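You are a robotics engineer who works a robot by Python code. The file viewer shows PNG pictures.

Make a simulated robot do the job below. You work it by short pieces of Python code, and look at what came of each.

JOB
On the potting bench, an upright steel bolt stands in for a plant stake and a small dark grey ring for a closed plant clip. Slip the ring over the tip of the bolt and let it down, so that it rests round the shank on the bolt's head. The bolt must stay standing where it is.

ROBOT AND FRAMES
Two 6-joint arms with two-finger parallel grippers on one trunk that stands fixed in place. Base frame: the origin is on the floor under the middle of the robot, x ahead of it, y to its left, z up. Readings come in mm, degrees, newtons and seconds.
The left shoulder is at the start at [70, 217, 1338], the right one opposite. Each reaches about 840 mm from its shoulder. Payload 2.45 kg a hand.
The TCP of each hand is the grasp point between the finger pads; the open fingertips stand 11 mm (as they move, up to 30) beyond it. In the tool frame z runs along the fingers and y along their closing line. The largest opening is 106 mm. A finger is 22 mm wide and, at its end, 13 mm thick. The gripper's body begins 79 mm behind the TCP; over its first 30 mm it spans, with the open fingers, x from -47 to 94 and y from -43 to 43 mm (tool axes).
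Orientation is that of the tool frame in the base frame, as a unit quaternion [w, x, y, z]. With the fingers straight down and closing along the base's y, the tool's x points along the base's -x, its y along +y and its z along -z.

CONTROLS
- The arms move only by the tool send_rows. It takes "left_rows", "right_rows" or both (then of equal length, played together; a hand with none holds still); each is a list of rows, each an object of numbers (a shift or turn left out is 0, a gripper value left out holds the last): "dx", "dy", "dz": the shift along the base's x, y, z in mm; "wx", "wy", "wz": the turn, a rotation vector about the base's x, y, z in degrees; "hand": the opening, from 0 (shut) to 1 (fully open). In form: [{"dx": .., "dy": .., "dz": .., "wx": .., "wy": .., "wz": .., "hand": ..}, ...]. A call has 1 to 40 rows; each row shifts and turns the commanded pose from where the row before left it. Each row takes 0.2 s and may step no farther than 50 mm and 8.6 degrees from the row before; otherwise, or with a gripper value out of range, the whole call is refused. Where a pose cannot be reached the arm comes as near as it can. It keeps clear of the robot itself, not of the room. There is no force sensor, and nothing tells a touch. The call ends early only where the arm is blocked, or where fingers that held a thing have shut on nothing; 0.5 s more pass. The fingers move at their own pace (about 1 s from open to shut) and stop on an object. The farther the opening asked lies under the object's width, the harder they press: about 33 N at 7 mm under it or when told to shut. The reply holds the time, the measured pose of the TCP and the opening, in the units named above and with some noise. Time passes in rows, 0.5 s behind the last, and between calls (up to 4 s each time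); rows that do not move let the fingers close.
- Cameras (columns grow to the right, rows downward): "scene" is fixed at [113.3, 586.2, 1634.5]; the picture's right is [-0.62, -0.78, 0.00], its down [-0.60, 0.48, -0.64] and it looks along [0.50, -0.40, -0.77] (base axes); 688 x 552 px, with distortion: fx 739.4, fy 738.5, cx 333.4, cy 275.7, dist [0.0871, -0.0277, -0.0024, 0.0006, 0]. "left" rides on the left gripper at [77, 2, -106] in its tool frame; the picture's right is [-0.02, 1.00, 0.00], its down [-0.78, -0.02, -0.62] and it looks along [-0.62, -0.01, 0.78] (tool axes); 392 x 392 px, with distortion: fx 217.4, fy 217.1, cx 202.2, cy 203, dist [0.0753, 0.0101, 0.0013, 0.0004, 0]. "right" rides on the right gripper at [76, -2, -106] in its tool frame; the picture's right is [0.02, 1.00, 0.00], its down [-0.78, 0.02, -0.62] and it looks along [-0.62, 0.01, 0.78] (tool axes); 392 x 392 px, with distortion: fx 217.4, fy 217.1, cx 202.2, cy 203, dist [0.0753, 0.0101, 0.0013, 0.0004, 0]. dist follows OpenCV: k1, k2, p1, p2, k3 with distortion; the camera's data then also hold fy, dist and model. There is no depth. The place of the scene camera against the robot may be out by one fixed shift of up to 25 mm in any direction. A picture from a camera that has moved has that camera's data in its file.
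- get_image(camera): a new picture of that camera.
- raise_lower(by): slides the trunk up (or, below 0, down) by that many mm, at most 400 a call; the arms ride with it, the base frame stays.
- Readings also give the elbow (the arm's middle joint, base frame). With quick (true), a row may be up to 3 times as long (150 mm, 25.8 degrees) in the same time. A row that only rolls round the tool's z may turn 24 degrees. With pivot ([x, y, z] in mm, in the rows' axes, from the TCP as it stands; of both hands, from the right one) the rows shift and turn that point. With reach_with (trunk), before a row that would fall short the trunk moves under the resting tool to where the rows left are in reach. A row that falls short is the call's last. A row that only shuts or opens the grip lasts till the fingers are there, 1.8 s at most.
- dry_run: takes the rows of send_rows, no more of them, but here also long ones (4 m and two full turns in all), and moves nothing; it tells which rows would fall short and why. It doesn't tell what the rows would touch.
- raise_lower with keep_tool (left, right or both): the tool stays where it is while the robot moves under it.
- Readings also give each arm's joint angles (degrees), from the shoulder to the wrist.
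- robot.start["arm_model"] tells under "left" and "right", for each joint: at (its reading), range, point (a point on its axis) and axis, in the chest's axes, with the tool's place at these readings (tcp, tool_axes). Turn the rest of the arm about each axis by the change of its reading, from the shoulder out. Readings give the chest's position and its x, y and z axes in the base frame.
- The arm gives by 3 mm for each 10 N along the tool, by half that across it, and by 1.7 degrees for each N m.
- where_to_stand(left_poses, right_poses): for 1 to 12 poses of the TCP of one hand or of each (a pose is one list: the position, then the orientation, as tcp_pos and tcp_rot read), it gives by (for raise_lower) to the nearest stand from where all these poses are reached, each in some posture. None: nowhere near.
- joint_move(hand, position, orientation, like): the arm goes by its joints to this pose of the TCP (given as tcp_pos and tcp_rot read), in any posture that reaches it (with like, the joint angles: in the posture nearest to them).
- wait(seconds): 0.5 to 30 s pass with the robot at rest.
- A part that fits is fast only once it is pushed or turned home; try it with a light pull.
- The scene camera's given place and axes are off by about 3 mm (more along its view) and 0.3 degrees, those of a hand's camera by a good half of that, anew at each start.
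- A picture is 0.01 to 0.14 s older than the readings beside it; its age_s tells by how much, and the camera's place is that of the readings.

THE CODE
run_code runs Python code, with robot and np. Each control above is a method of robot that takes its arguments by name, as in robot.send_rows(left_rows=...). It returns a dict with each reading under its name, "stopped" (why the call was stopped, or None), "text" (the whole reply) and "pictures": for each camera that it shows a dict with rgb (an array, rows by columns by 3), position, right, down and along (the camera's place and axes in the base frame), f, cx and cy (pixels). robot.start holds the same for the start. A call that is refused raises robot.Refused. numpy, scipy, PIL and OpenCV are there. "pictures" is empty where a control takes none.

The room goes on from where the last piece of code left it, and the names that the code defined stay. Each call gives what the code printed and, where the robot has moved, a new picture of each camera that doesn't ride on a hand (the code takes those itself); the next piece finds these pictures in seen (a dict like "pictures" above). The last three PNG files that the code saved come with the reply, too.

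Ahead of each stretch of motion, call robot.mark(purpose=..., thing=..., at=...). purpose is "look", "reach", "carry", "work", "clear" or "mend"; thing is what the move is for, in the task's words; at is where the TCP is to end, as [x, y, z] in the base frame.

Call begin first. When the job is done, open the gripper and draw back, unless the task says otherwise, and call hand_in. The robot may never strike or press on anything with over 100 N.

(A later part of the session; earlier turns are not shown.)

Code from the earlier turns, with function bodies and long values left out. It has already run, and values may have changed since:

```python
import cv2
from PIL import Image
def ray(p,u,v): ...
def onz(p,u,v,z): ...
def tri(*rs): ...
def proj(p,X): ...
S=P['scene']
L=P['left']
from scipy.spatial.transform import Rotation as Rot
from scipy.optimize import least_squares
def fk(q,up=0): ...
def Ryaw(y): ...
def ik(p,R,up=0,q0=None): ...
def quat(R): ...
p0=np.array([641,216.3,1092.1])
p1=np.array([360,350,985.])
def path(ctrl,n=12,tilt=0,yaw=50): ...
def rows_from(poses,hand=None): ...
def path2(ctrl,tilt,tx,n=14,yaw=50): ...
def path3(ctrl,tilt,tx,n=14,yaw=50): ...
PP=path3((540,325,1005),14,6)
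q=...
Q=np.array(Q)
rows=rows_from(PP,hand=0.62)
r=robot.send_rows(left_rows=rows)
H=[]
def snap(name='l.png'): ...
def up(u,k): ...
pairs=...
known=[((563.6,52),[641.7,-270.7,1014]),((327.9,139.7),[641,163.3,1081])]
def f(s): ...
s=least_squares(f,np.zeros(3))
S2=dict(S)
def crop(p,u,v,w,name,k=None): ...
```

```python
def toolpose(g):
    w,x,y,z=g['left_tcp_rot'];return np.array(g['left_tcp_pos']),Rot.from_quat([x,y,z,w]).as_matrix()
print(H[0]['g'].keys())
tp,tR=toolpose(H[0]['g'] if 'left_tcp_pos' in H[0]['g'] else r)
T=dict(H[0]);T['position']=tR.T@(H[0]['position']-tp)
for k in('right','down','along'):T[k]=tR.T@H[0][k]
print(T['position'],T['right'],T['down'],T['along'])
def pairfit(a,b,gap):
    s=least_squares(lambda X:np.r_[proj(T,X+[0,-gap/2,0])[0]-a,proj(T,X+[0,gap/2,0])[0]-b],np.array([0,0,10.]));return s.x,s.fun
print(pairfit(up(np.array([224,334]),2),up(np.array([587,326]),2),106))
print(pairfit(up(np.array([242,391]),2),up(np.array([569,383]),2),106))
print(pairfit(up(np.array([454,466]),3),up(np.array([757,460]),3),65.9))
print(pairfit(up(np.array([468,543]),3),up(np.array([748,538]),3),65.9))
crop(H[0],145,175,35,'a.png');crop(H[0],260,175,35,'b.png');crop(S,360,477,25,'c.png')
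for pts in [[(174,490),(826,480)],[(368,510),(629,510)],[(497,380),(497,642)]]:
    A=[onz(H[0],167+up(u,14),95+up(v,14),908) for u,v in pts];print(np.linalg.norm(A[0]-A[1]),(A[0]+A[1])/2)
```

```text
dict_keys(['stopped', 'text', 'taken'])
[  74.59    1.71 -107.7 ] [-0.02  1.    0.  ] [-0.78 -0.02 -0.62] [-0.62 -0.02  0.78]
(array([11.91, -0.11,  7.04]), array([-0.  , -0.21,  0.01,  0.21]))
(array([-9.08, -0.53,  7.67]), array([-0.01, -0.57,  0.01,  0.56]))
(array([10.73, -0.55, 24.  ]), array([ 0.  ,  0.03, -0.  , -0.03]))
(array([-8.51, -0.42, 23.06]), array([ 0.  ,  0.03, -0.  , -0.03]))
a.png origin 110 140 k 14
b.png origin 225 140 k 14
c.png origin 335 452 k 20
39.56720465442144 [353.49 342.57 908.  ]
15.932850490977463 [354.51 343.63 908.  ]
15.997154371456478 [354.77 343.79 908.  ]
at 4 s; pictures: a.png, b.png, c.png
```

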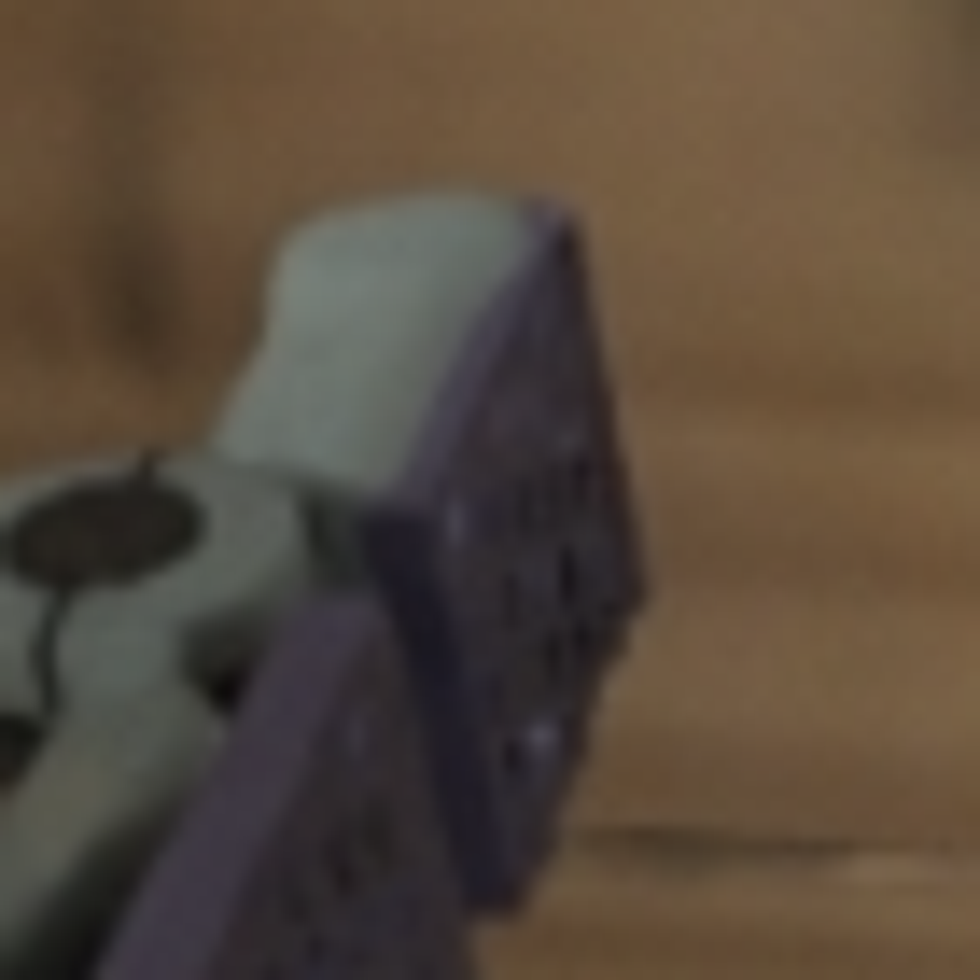

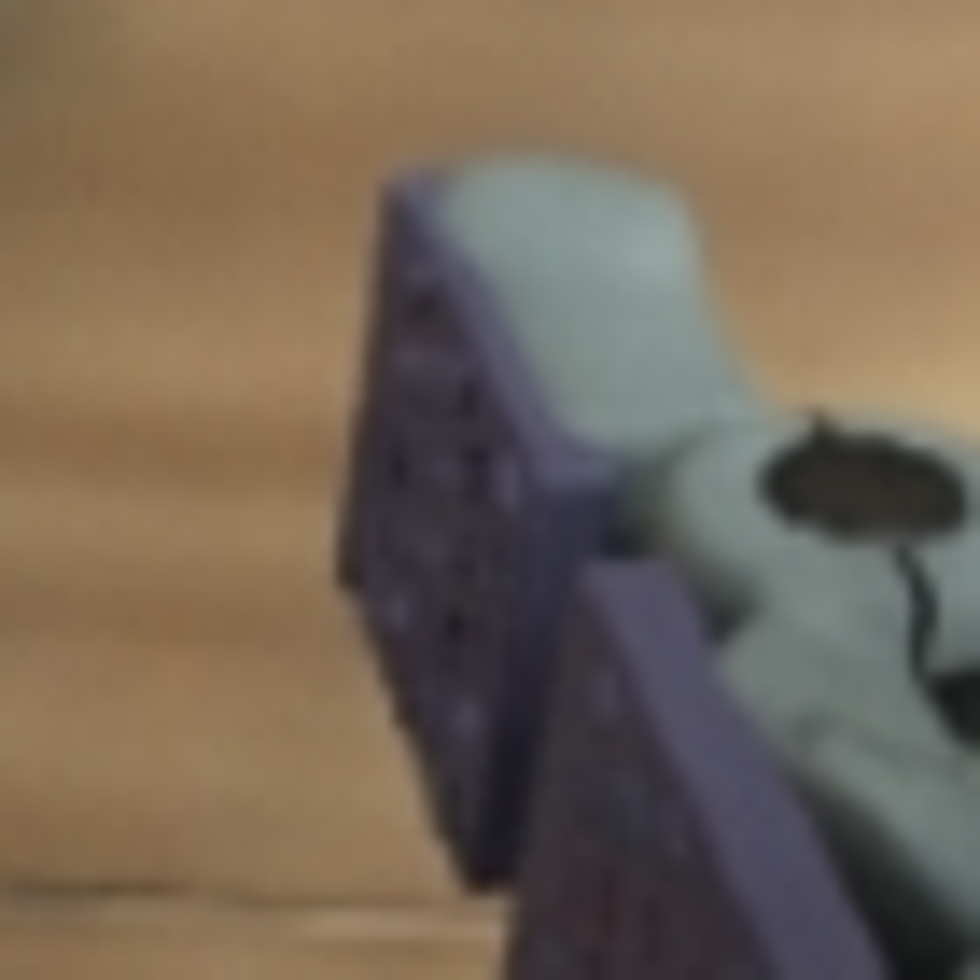

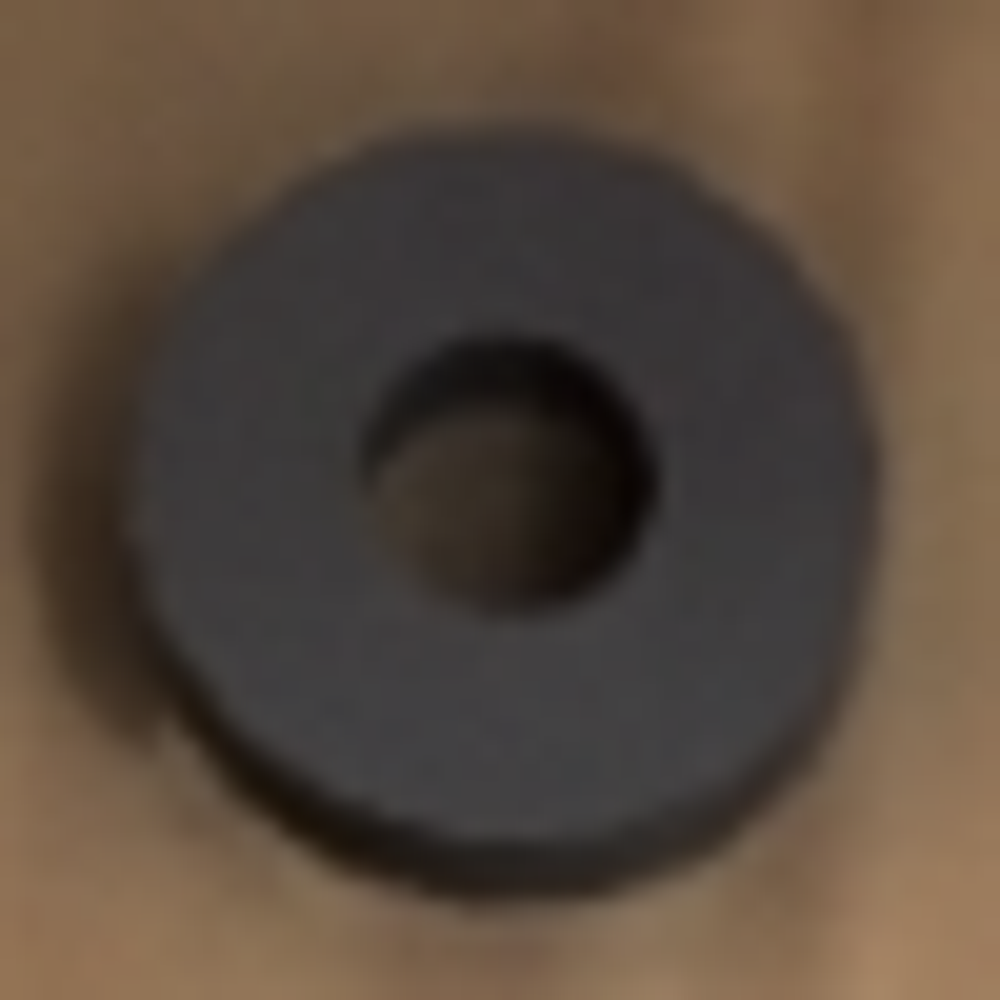

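```python
def snapN(n=8,name='l.png',verbose=False):
    ps=[robot.get_image(camera='left')['pictures']['left'] for i in range(n)]
    p=dict(ps[0])
    for k in('position','right','down','along'):p[k]=np.mean([q[k] for q in ps],0)
    p['rgb']=np.mean([q['rgb'] for q in ps],0).round().astype(np.uint8)
    if verbose:
        for q in ps: print(q['position'],q['along']*100)
    H.append(p);Image.fromarray(p['rgb']).resize((1176,1176),Image.BICUBIC).save(name)
    print('pic',len(H)-1,p['position'],'sd',np.std([q['position'] for q in ps],0));return p
snapN(verbose=True)
print(robot.get_image(camera='left')['text'])
```

```text
[ 309.1  292.6 1092.9] [ 41.24  46.65 -78.25]
[ 309.1  292.6 1092.9] [ 41.24  46.65 -78.25]
[ 309.1  292.6 1092.9] [ 41.24  46.65 -78.25]
[ 309.1  292.6 1092.9] [ 41.24  46.65 -78.25]
[ 309.1  292.6 1092.9] [ 41.24  46.65 -78.25]
[ 309.1  292.6 1092.9] [ 41.24  46.65 -78.25]
[ 309.1  292.6 1092.9] [ 41.24  46.65 -78.25]
[ 309.1  292.6 1092.9] [ 41.24  46.65 -78.25]
pic 1 [ 309.1  292.6 1092.9] sd [0. 0. 0.]
taken
at 4 s; pictures: l.png
```

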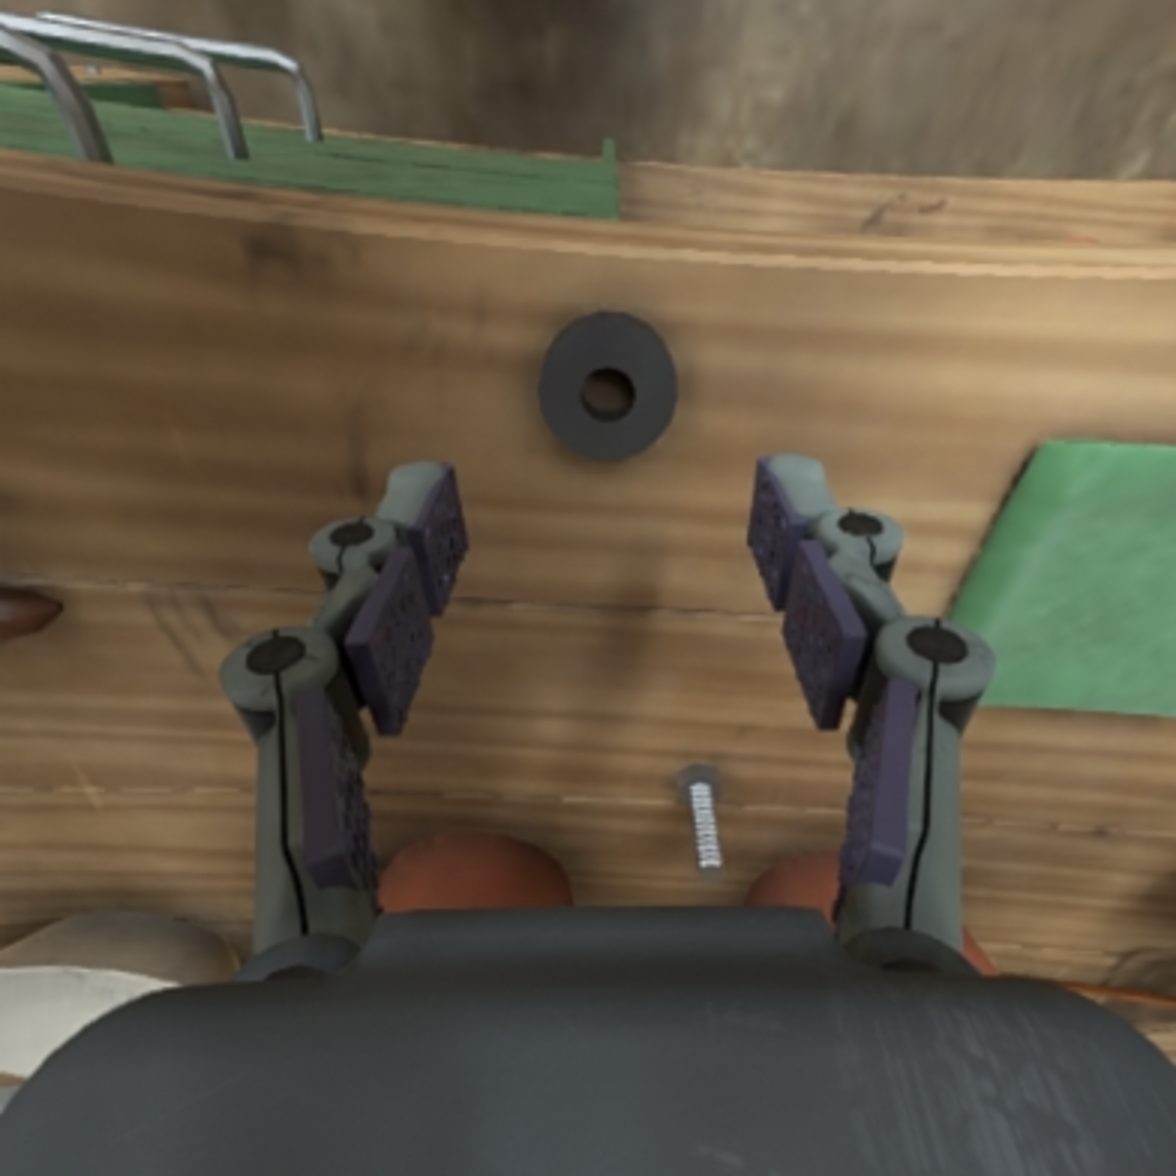

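```python
CAMT=np.array([77,2,-106.])
RCT=np.array([T['right'],T['down'],T['along']]).T  # camera axes in tool
def tcpcam(p):
    R=np.array([p['right'],p['down'],p['along']]).T@RCT.T
    return p['position']-R@CAMT,R
T['position']=CAMT
def line(d,n,hand=None,w=(0,0,0)):
    t=np.linspace(0,1,n+1);s=np.diff(0.4*t+0.6*(3*t*t-2*t**3))
    rows=[dict(dx=float(d[0]*k),dy=float(d[1]*k),dz=float(d[2]*k),wx=float(w[0]*k),wy=float(w[1]*k),wz=float(w[2]*k)) for k in s]
    if hand is not None:
        for x in rows:x['hand']=hand
    return rows
robot.mark(purpose='reach',thing='small dark grey ring',at=[356,345,931])
r=robot.send_rows(left_rows=line((-3.7,-4.4,-42),4,hand=0.54));print(r['left_tcp_pos'],r['left_tcp_rot'],r['left_finger_gap'],r['stopped'])
p=snapN(4);print(tcpcam(p))
```

```text
[355.8, 344.1, 942.1] [0.0, -0.422, 0.906, -0.001] 56.7 None
pic 2 [ 304.5  287.9 1049.6] sd [0. 0. 0.]
(array([355.24, 345.51, 943.41]), array([[-0.64, -0.77, -0.  ],
       [-0.77,  0.64, -0.  ],
       [ 0.  ,  0.  , -1.  ]]))
at 7 s; pictures: scene, l.png
```

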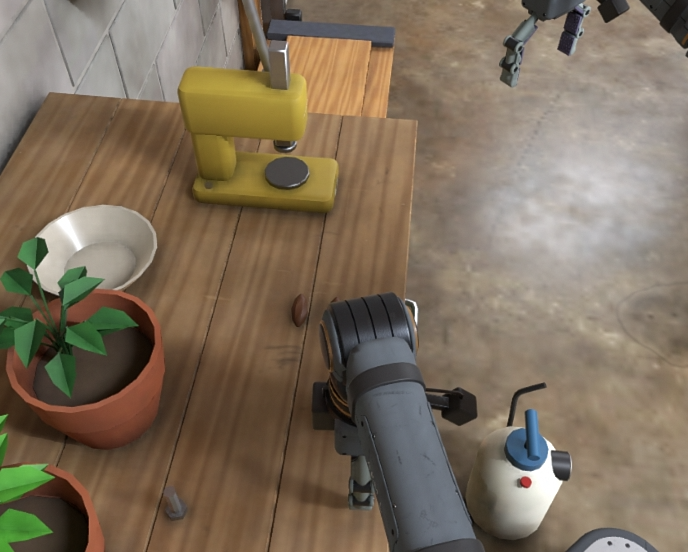

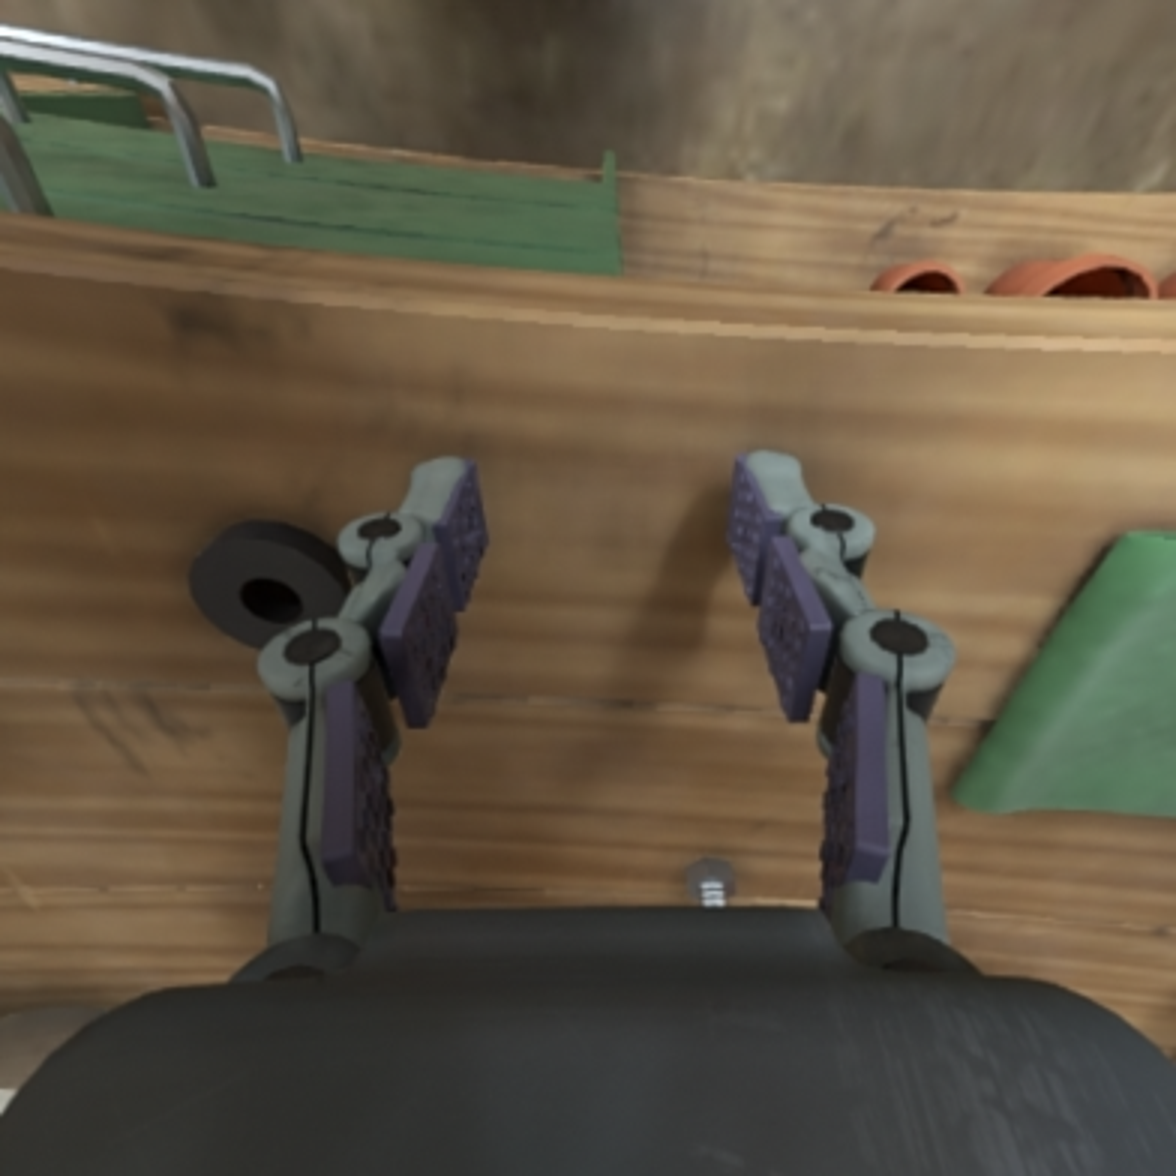

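```python
p=snapN(4)
print('diff',np.abs(H[2]['rgb'].astype(int)-H[3]['rgb'])[165:225,55:125].mean())
def ortho(p,z,c,w,res=0.5,yaw=50):
    R=Ryaw(yaw);a=np.arange(-w[0],w[0],res);b=np.arange(-w[1],w[1],res)
    A,B=np.meshgrid(a,b);X=np.array([c[0],c[1],z])+A[...,None]*R[:,1]-B[...,None]*R[:,0]
    uv=proj(p,X.reshape(-1,3)).reshape(*A.shape,2).astype(np.float32)
    return cv2.remap(p['rgb'],uv[...,0],uv[...,1],cv2.INTER_CUBIC)
def hp(im):
    g=im.astype(np.float32).mean(2);g=cv2.GaussianBlur(g,(0,0),1)-cv2.GaussianBlur(g,(0,0),8);g-=g.mean();return g/np.linalg.norm(g)
for uv,w in [((300,290),(35,18)),((180,630),(25,25)),((610,640),(35,35)),((950,360),(35,20)),((560,780),(35,25))]:
    zs=np.arange(890,910,0.5);sc=[]
    for z in zs:
        c=onz(H[1],uv[0]/3,uv[1]/3,z);sc.append((hp(ortho(H[1],z,c,w,1))*hp(ortho(H[3],z,c,w,1))).sum())
    print(uv,zs[np.argmax(sc)],max(sc))
print('ring',onz(p,up(271,3),up(600,3),908),'bolt',onz(p,up(711,3),up(885,3),906))
crop(p,90,196,35,'a.png')
Sn=robot.get_image(camera='scene')['pictures']['scene'];crop(Sn,174,503,25,'c.png')
```

```text
pic 3 [ 304.5  287.9 1049.6] sd [0. 0. 0.]
diff 1.1080158730158731
(300, 290) 890.0 0.9868692
(180, 630) 890.0 0.42085665
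(610, 640) 891.0 0.79168427
(950, 360) 890.0 0.46757147
(560, 780) 894.5 0.81149775
ring [444.24 309.96 908.  ] bolt [442.76 509.92 906.  ]
a.png origin 55 161 k 14
c.png origin 149 478 k 20
at 7 s; pictures: l.png, a.png, c.png
```

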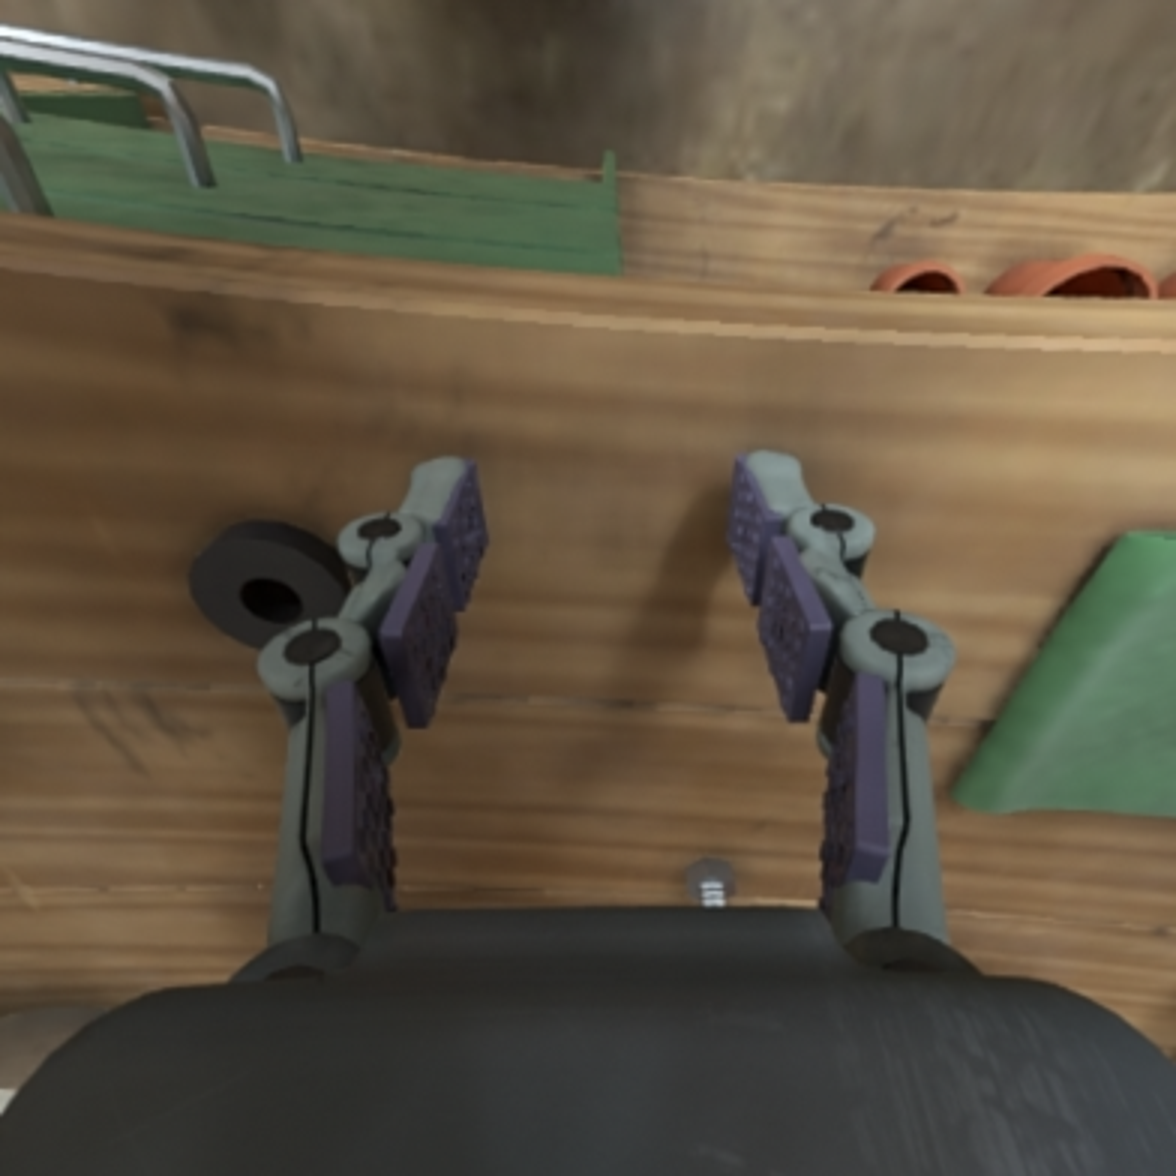

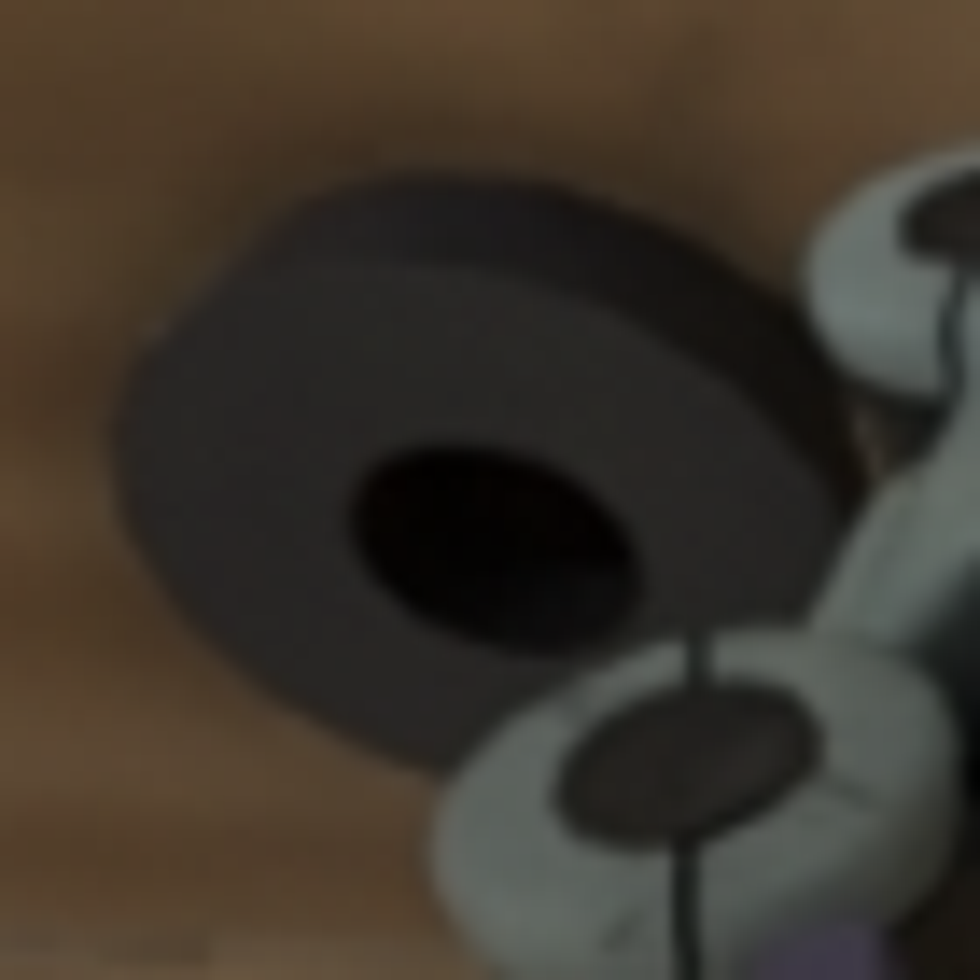

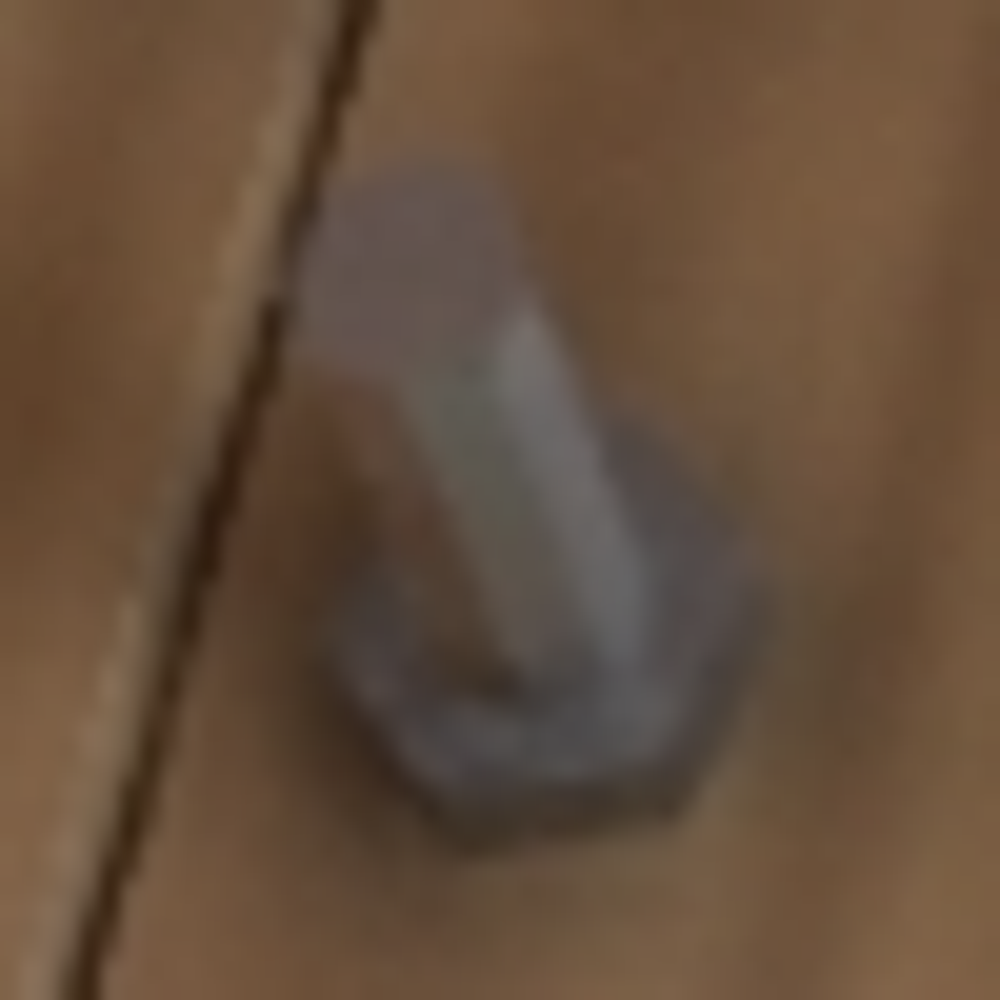

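```python
robot.mark(purpose='reach',thing='small dark grey ring',at=[447,312,931])
n=7;t=np.linspace(0,1,n+1);s=3*t*t-2*t**3
pts=np.c_[92*s,-33*s,3*s+10*np.sin(np.pi*t)]
r=robot.send_rows(left_rows=rows_from([(x,np.eye(3)) for x in pts]));print(r['left_tcp_pos'],r['left_tcp_rot'],r['left_finger_gap'],r['stopped'])
p=snapN(4);print(tcpcam(p))
```

```text
[445.0, 313.3, 948.2] [-0.001, -0.422, 0.906, 0.0] 56.7 None
pic 4 [ 394.5  256.7 1055. ] sd [0. 0. 0.]
(array([445.09, 314.26, 948.71]), array([[-0.64, -0.77, -0.  ],
       [-0.77,  0.64, -0.  ],
       [ 0.  ,  0.  , -1.  ]]))
at 9 s; pictures: scene, l.png
```

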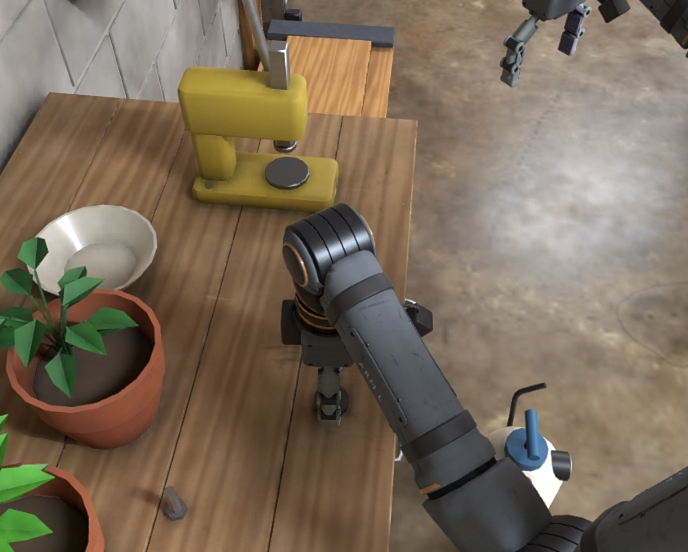

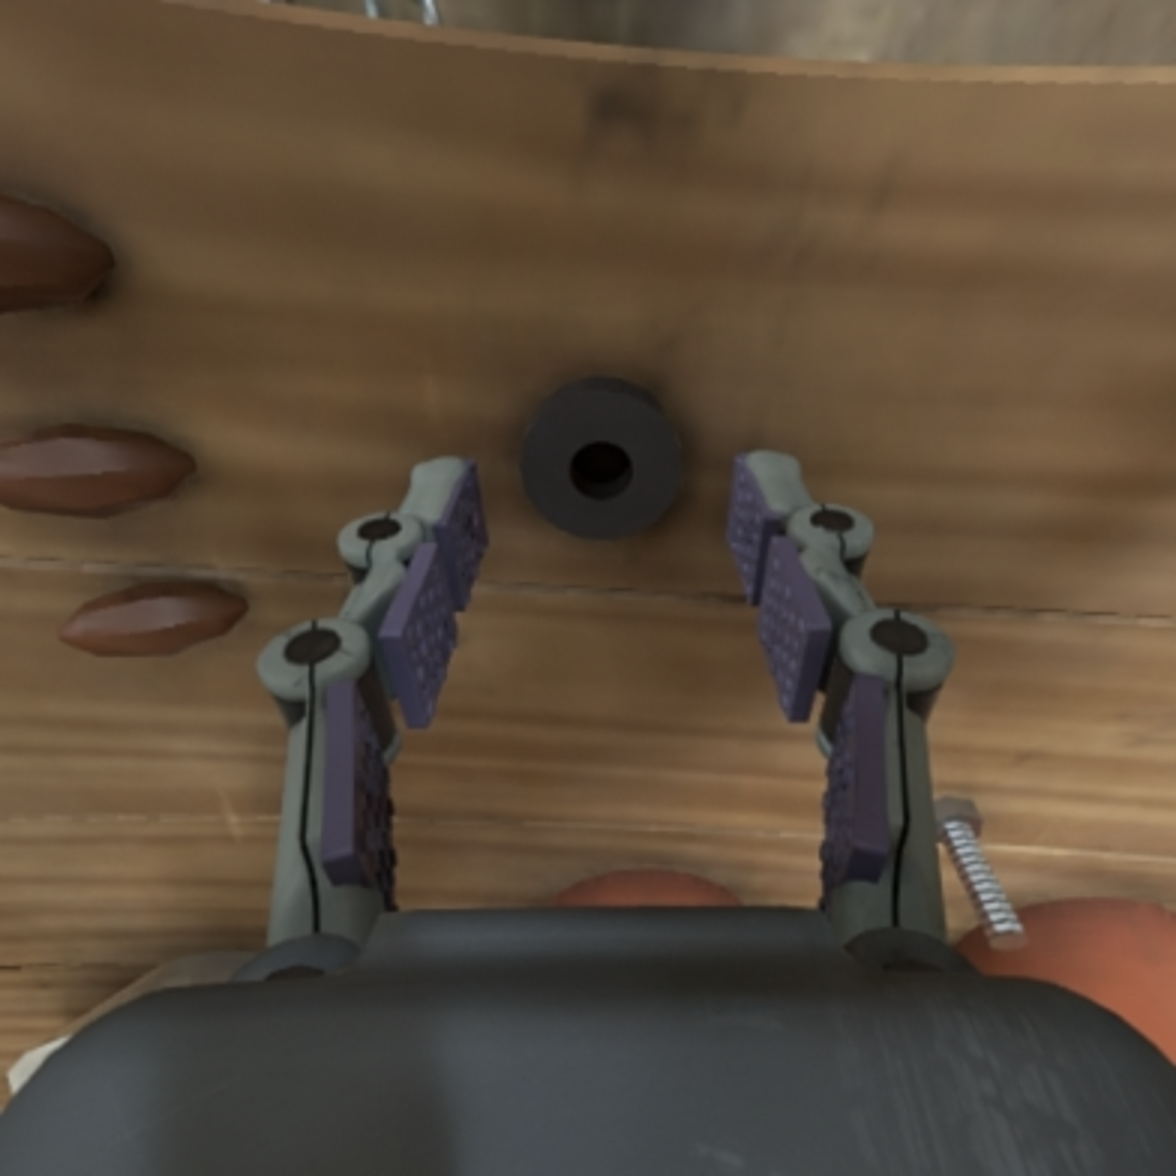

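```python
from scipy.ndimage import map_coordinates,gaussian_filter
def edgefit(p,c,r,R=np.eye(3),angs=np.arange(0,360,6),sign=1,span=2.0,chan=None):
    g=p['rgb'].astype(float);g=g.mean(2) if chan is None else g@np.array(chan,float)
    pts=[]
    for a in np.radians(angs):
        u=R[:,0]*np.cos(a)+R[:,1]*np.sin(a);rs=np.arange(r-span,r+span,0.05)
        uv=proj(p,np.array(c)+rs[:,None]*u);v=map_coordinates(g,[uv[:,1],uv[:,0]],order=3)
        d=sign*np.gradient(gaussian_filter(v,5));i=np.argmax(d);pts.append(uv[i])
    return np.array(pts)
def circ(p,pts,z):
    X=np.array([onz(p,*q,z) for q in pts])[:,:2]
    s=least_squares(lambda a:np.linalg.norm(X-a[:2],axis=1)-a[2],np.r_[X.mean(0),8],loss='soft_l1',f_scale=0.15);return s.x,np.median(np.abs(s.fun))
X,e=tri(ray(H[3],55+up(495,14),161+up(550,14)),ray(H[4],up(601,3),up(470,3)));print(X,e)
E={i:edgefit(H[i],X,8) for i in(3,4)}
for z in (902,904,906,908,910):
    print(z,[circ(H[i],E[i],z) for i in(3,4)])
print('tip',tri(ray(H[0],204+up(535,16),245+up(735,16)),ray(H[4],up(1009,3),up(940,3))))
for uv,w in [((655,105),(30,14)),((432,400),(15,15)),((232,810),(18,25))]:
  for j in (1,3):
    zs=np.arange(885,910,0.5);sc=[]
    for z in zs:
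        c=onz(H[4],uv[0]/3,uv[1]/3,z);sc.append((hp(ortho(H[j],z,c,w,1))*hp(ortho(H[4],z,c,w,1))).sum())
    print(j,uv,zs[np.argmax(sc)],max(sc))
print(pairfit(up(np.array([475,461]),3),up(np.array([736,456]),3),56.7))
print(pairfit(up(np.array([488,540]),3),up(np.array([728,535]),3),56.7))
crop(H[4],202,165,62,'a.png')
Sn=robot.get_image(camera='scene')['pictures']['scene'];crop(Sn,332,400,40,'c.png')
```

```text
[442.93 309.65 909.45] [0.12, 0.12]
902 [(array([450.42, 311.23,   8.02]), np.float64(0.08028751764668574)), (array([445.64, 312.45,   8.02]), np.float64(0.04649539653593138))]
904 [(array([448.45, 310.92,   7.91]), np.float64(0.07937857775952706)), (array([444.97, 311.72,   7.92]), np.float64(0.045902415934657714))]
906 [(array([446.47, 310.6 ,   7.8 ]), np.float64(0.07846933995238903)), (array([444.3 , 311.  ,   7.81]), np.float64(0.045309299833836914))]
908 [(array([444.49, 310.29,   7.69]), np.float64(0.07755957362085919)), (array([443.63, 310.27,   7.71]), np.float64(0.04471603798513879))]
910 [(array([442.51, 309.97,   7.58]), np.float64(0.07664936914512532)), (array([442.96, 309.54,   7.6 ]), np.float64(0.04412262185345295))]
tip (array([443.35, 509.15, 947.96]), [0.58, 0.58])
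1 (655, 105) 903.5 0.4499003
3 (655, 105) 898.0 0.5016322
1 (432, 400) 906.0 0.84401697
3 (432, 400) 900.0 0.92596
1 (232, 810) 902.5 0.3086594
3 (232, 810) 898.5 0.15595275
(array([14.05, -0.2 , 26.07]), array([ 0.  ,  0.06, -0.  , -0.06]))
(array([-5.77, -0.09, 25.59]), array([-0.  , -0.09,  0.  ,  0.09]))
a.png origin 140 103 k 8
c.png origin 292 360 k 12
at 9 s; pictures: a.png, c.png
```

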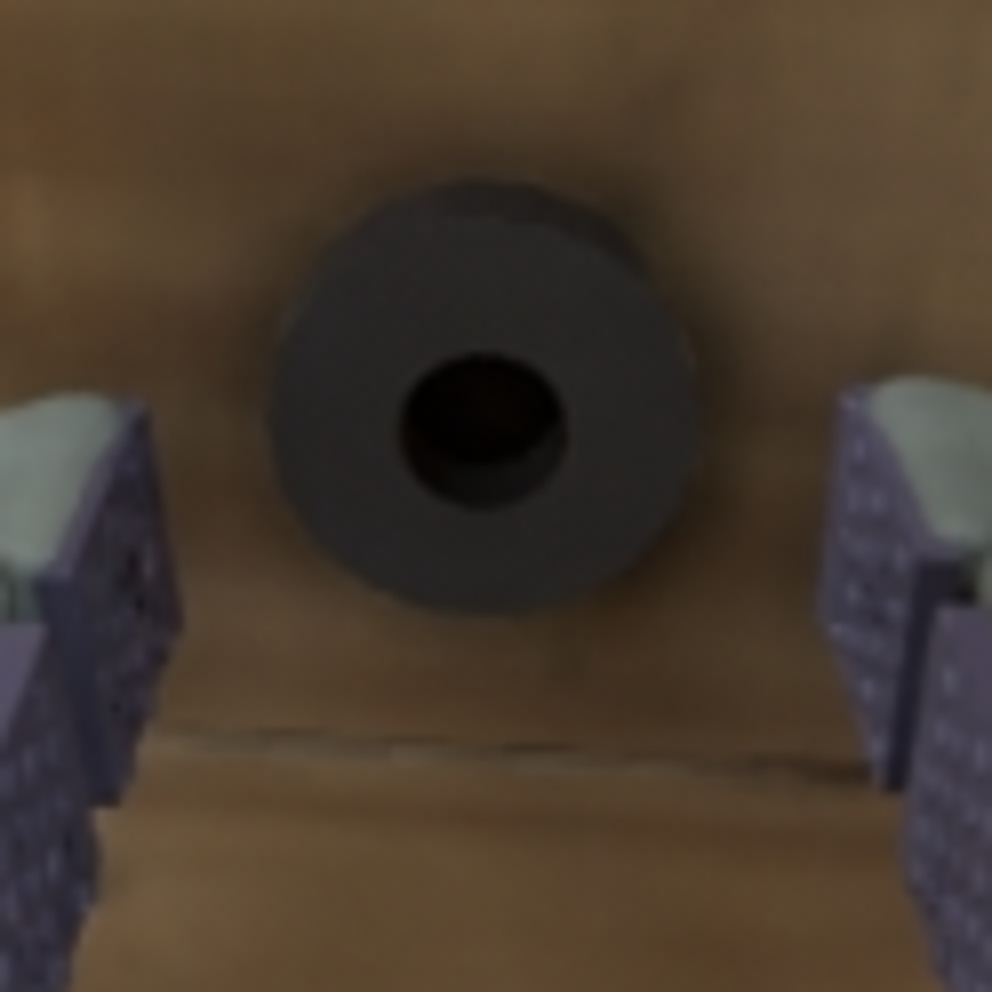

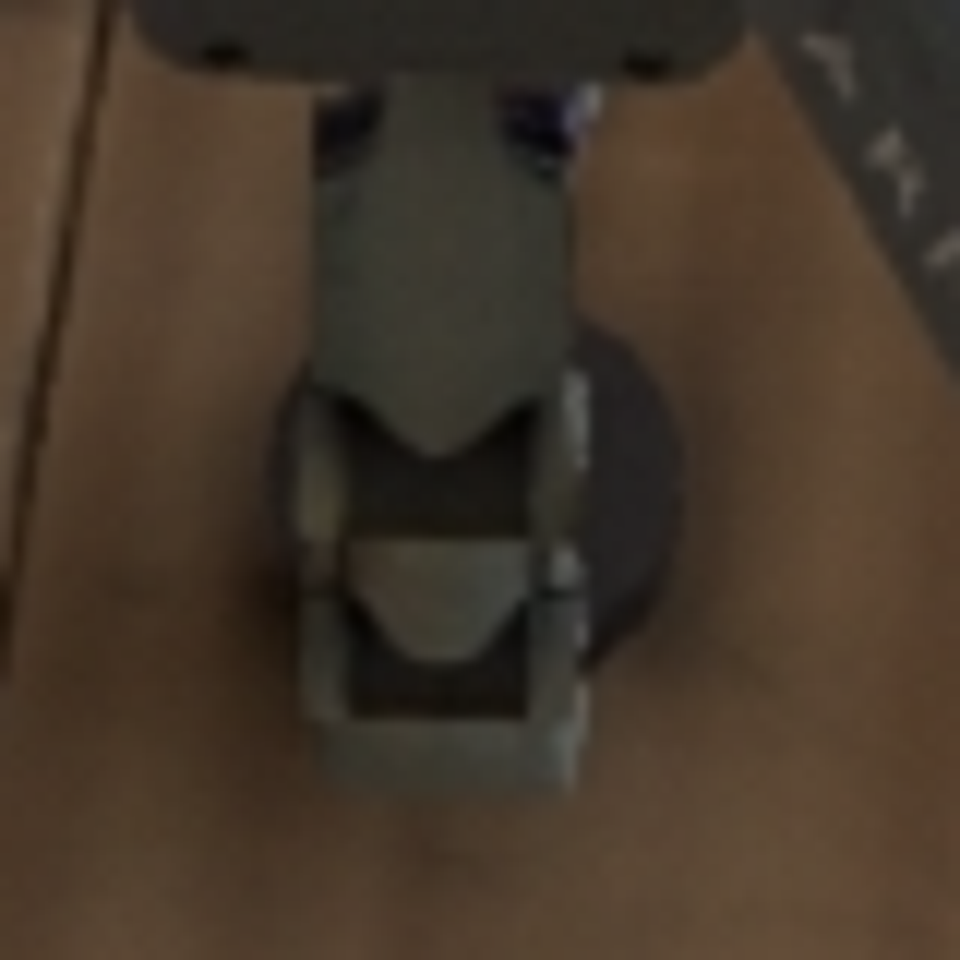

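```python
p=snapN(2);print(tcpcam(p)[0]);print(circ(p,edgefit(p,X,7.7),909.3))
```

```text
pic 5 [ 394.5  256.7 1055. ] sd [0. 0. 0.]
[445.09 314.26 948.71]
(array([443.18, 309.8 ,   7.65]), np.float64(0.04416090250894111))
at 9 s; pictures: l.png
```

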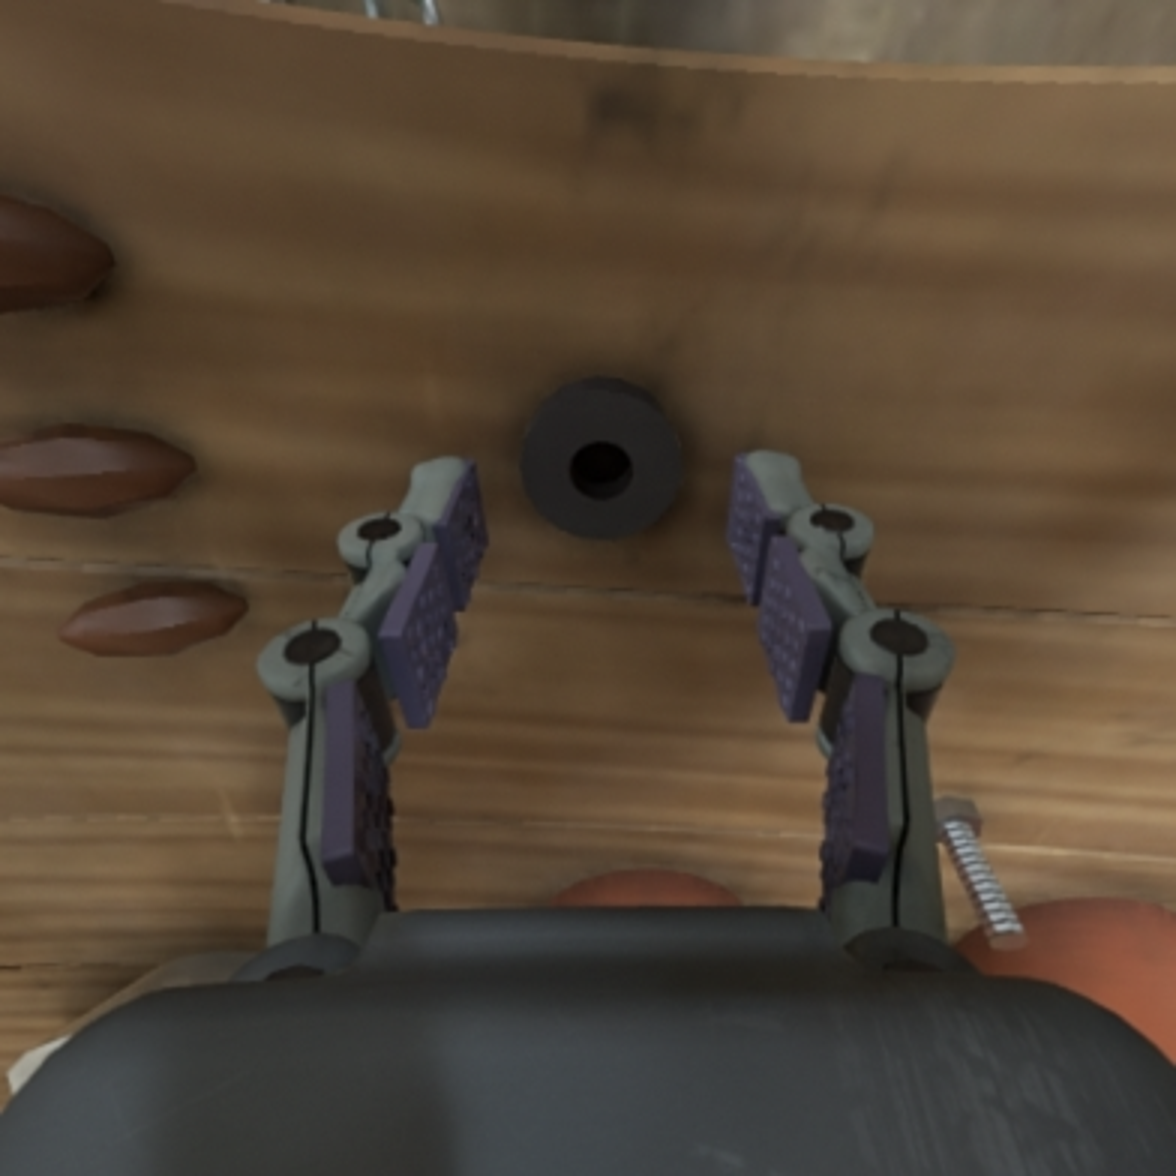

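```python
robot.mark(purpose='reach',thing='small dark grey ring',at=[444,311,931.5])
r=robot.send_rows(left_rows=line((-2.3,-2.4,-15.5),4)+[{}]);print(r['left_tcp_pos'],r['left_tcp_rot'],r['left_finger_gap'],r['stopped'],r['chest position'])
p=snapN(4);print(tcpcam(p)[0]);print(circ(p,edgefit(p,X,7.7),909.3))
Sn=robot.get_image(camera='scene')['pictures']['scene'];crop(Sn,332,400,40,'c.png')
```

```text
[444.8, 310.3, 931.6] [-0.001, -0.422, 0.906, 0.0] 56.7 None [3.2, 1.6, 1336.8]
pic 6 [ 394.2  252.8 1038.8] sd [0. 0. 0.]
[445.08 310.73 932.87]
(array([444.21, 309.39,   7.66]), np.float64(0.04149141168881654))
c.png origin 292 360 k 12
at 10 s; pictures: scene, l.png, c.png
```

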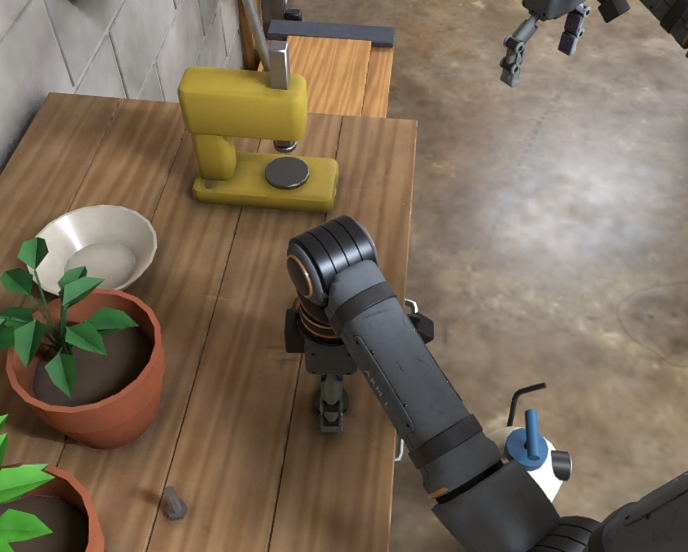

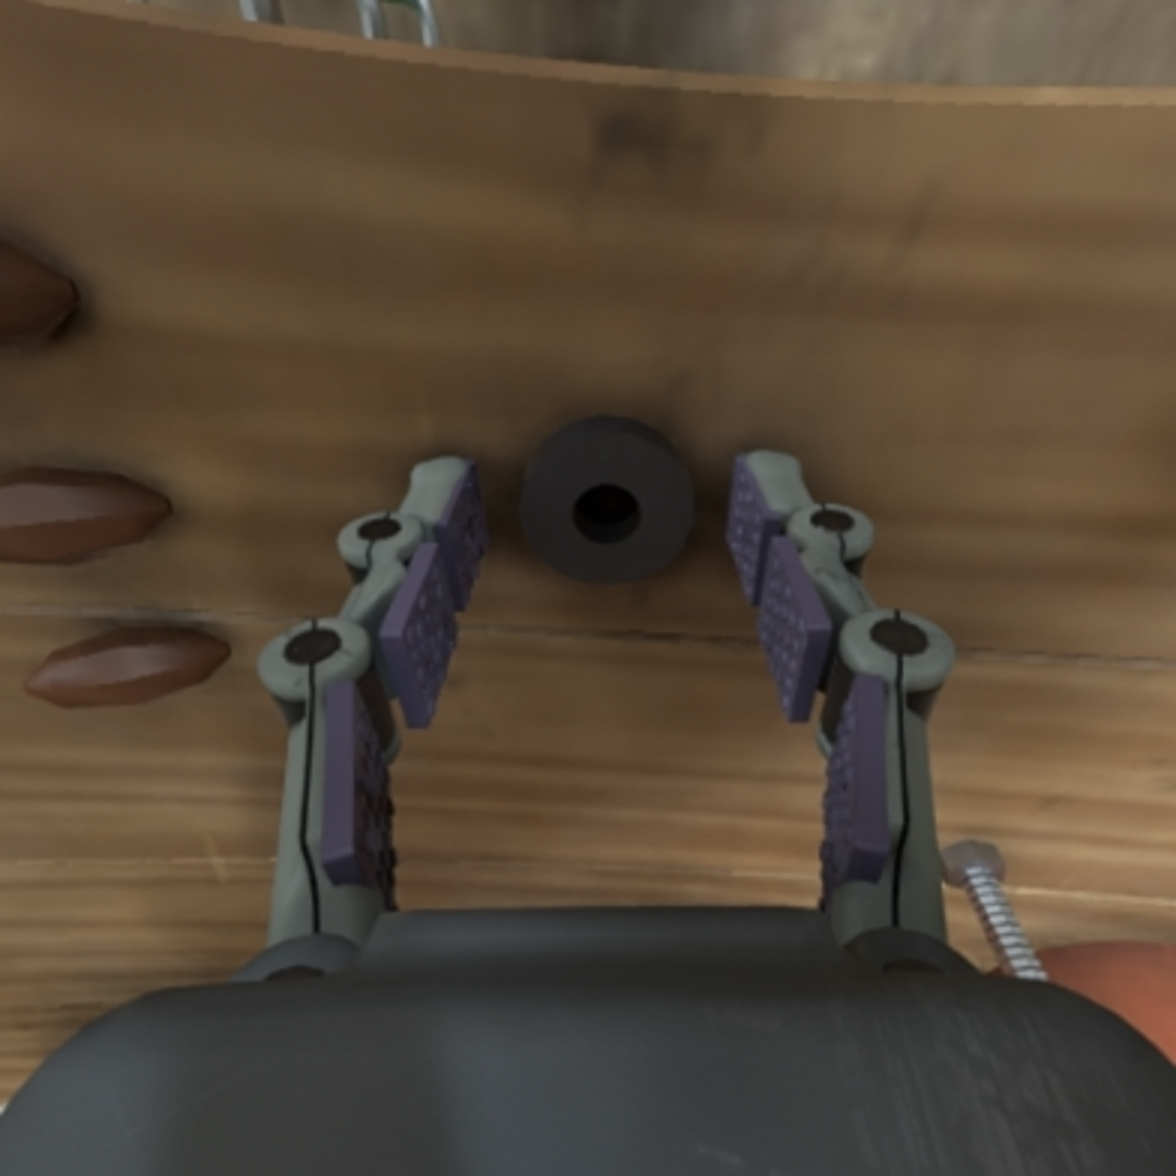

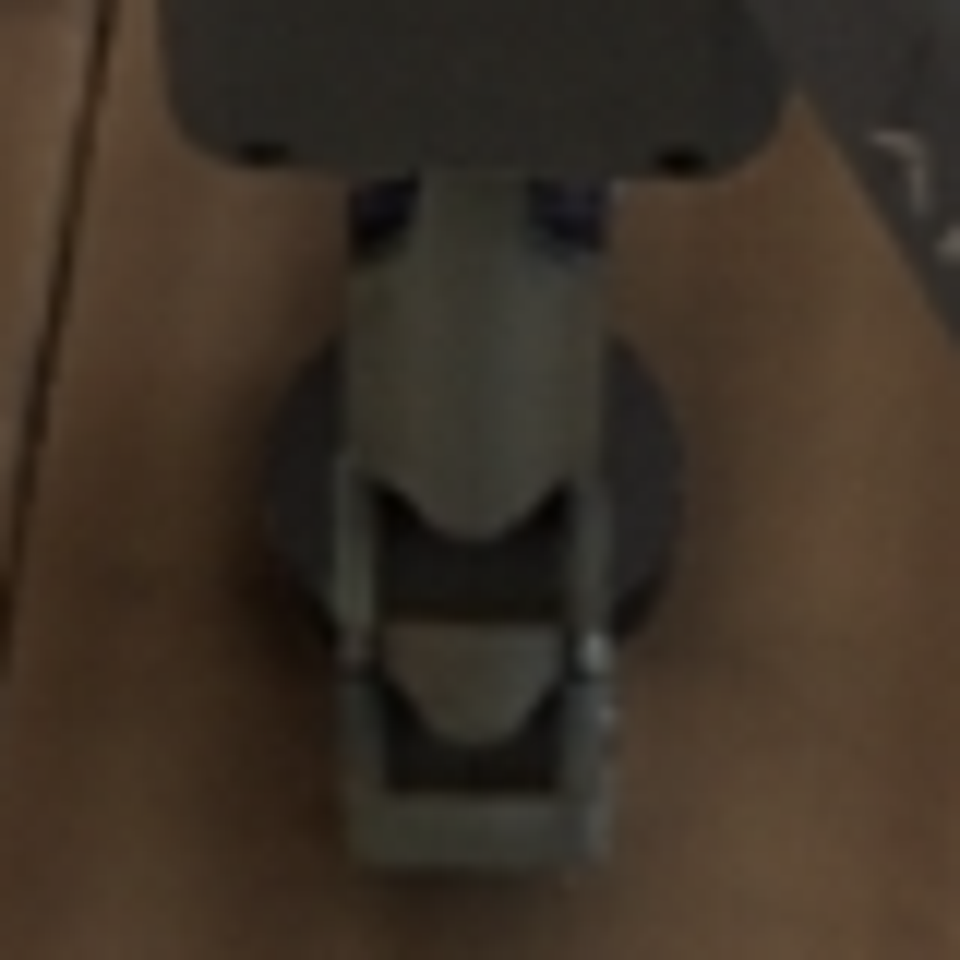

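```python
r=robot.send_rows(left_rows=[{'hand':0.30}]);print(r['left_tcp_pos'],r['left_tcp_rot'],r['left_finger_gap'],r['stopped'])
p=snapN(4);print(tcpcam(p)[0]);print(circ(p,edgefit(p,X,7.7),909.3))
crop(p,202,168,50,'a.png')
```

```text
[444.8, 310.3, 931.4] [-0.001, -0.423, 0.906, 0.001] 39.7 None
pic 7 [ 394.4  252.8 1038.8] sd [0. 0. 0.]
[445.08 310.67 932.73]
(array([444.4 , 309.47,   7.68]), np.float64(0.04242042471166574))
a.png origin 152 118 k 10
at 11 s; pictures: scene, l.png, a.png
```

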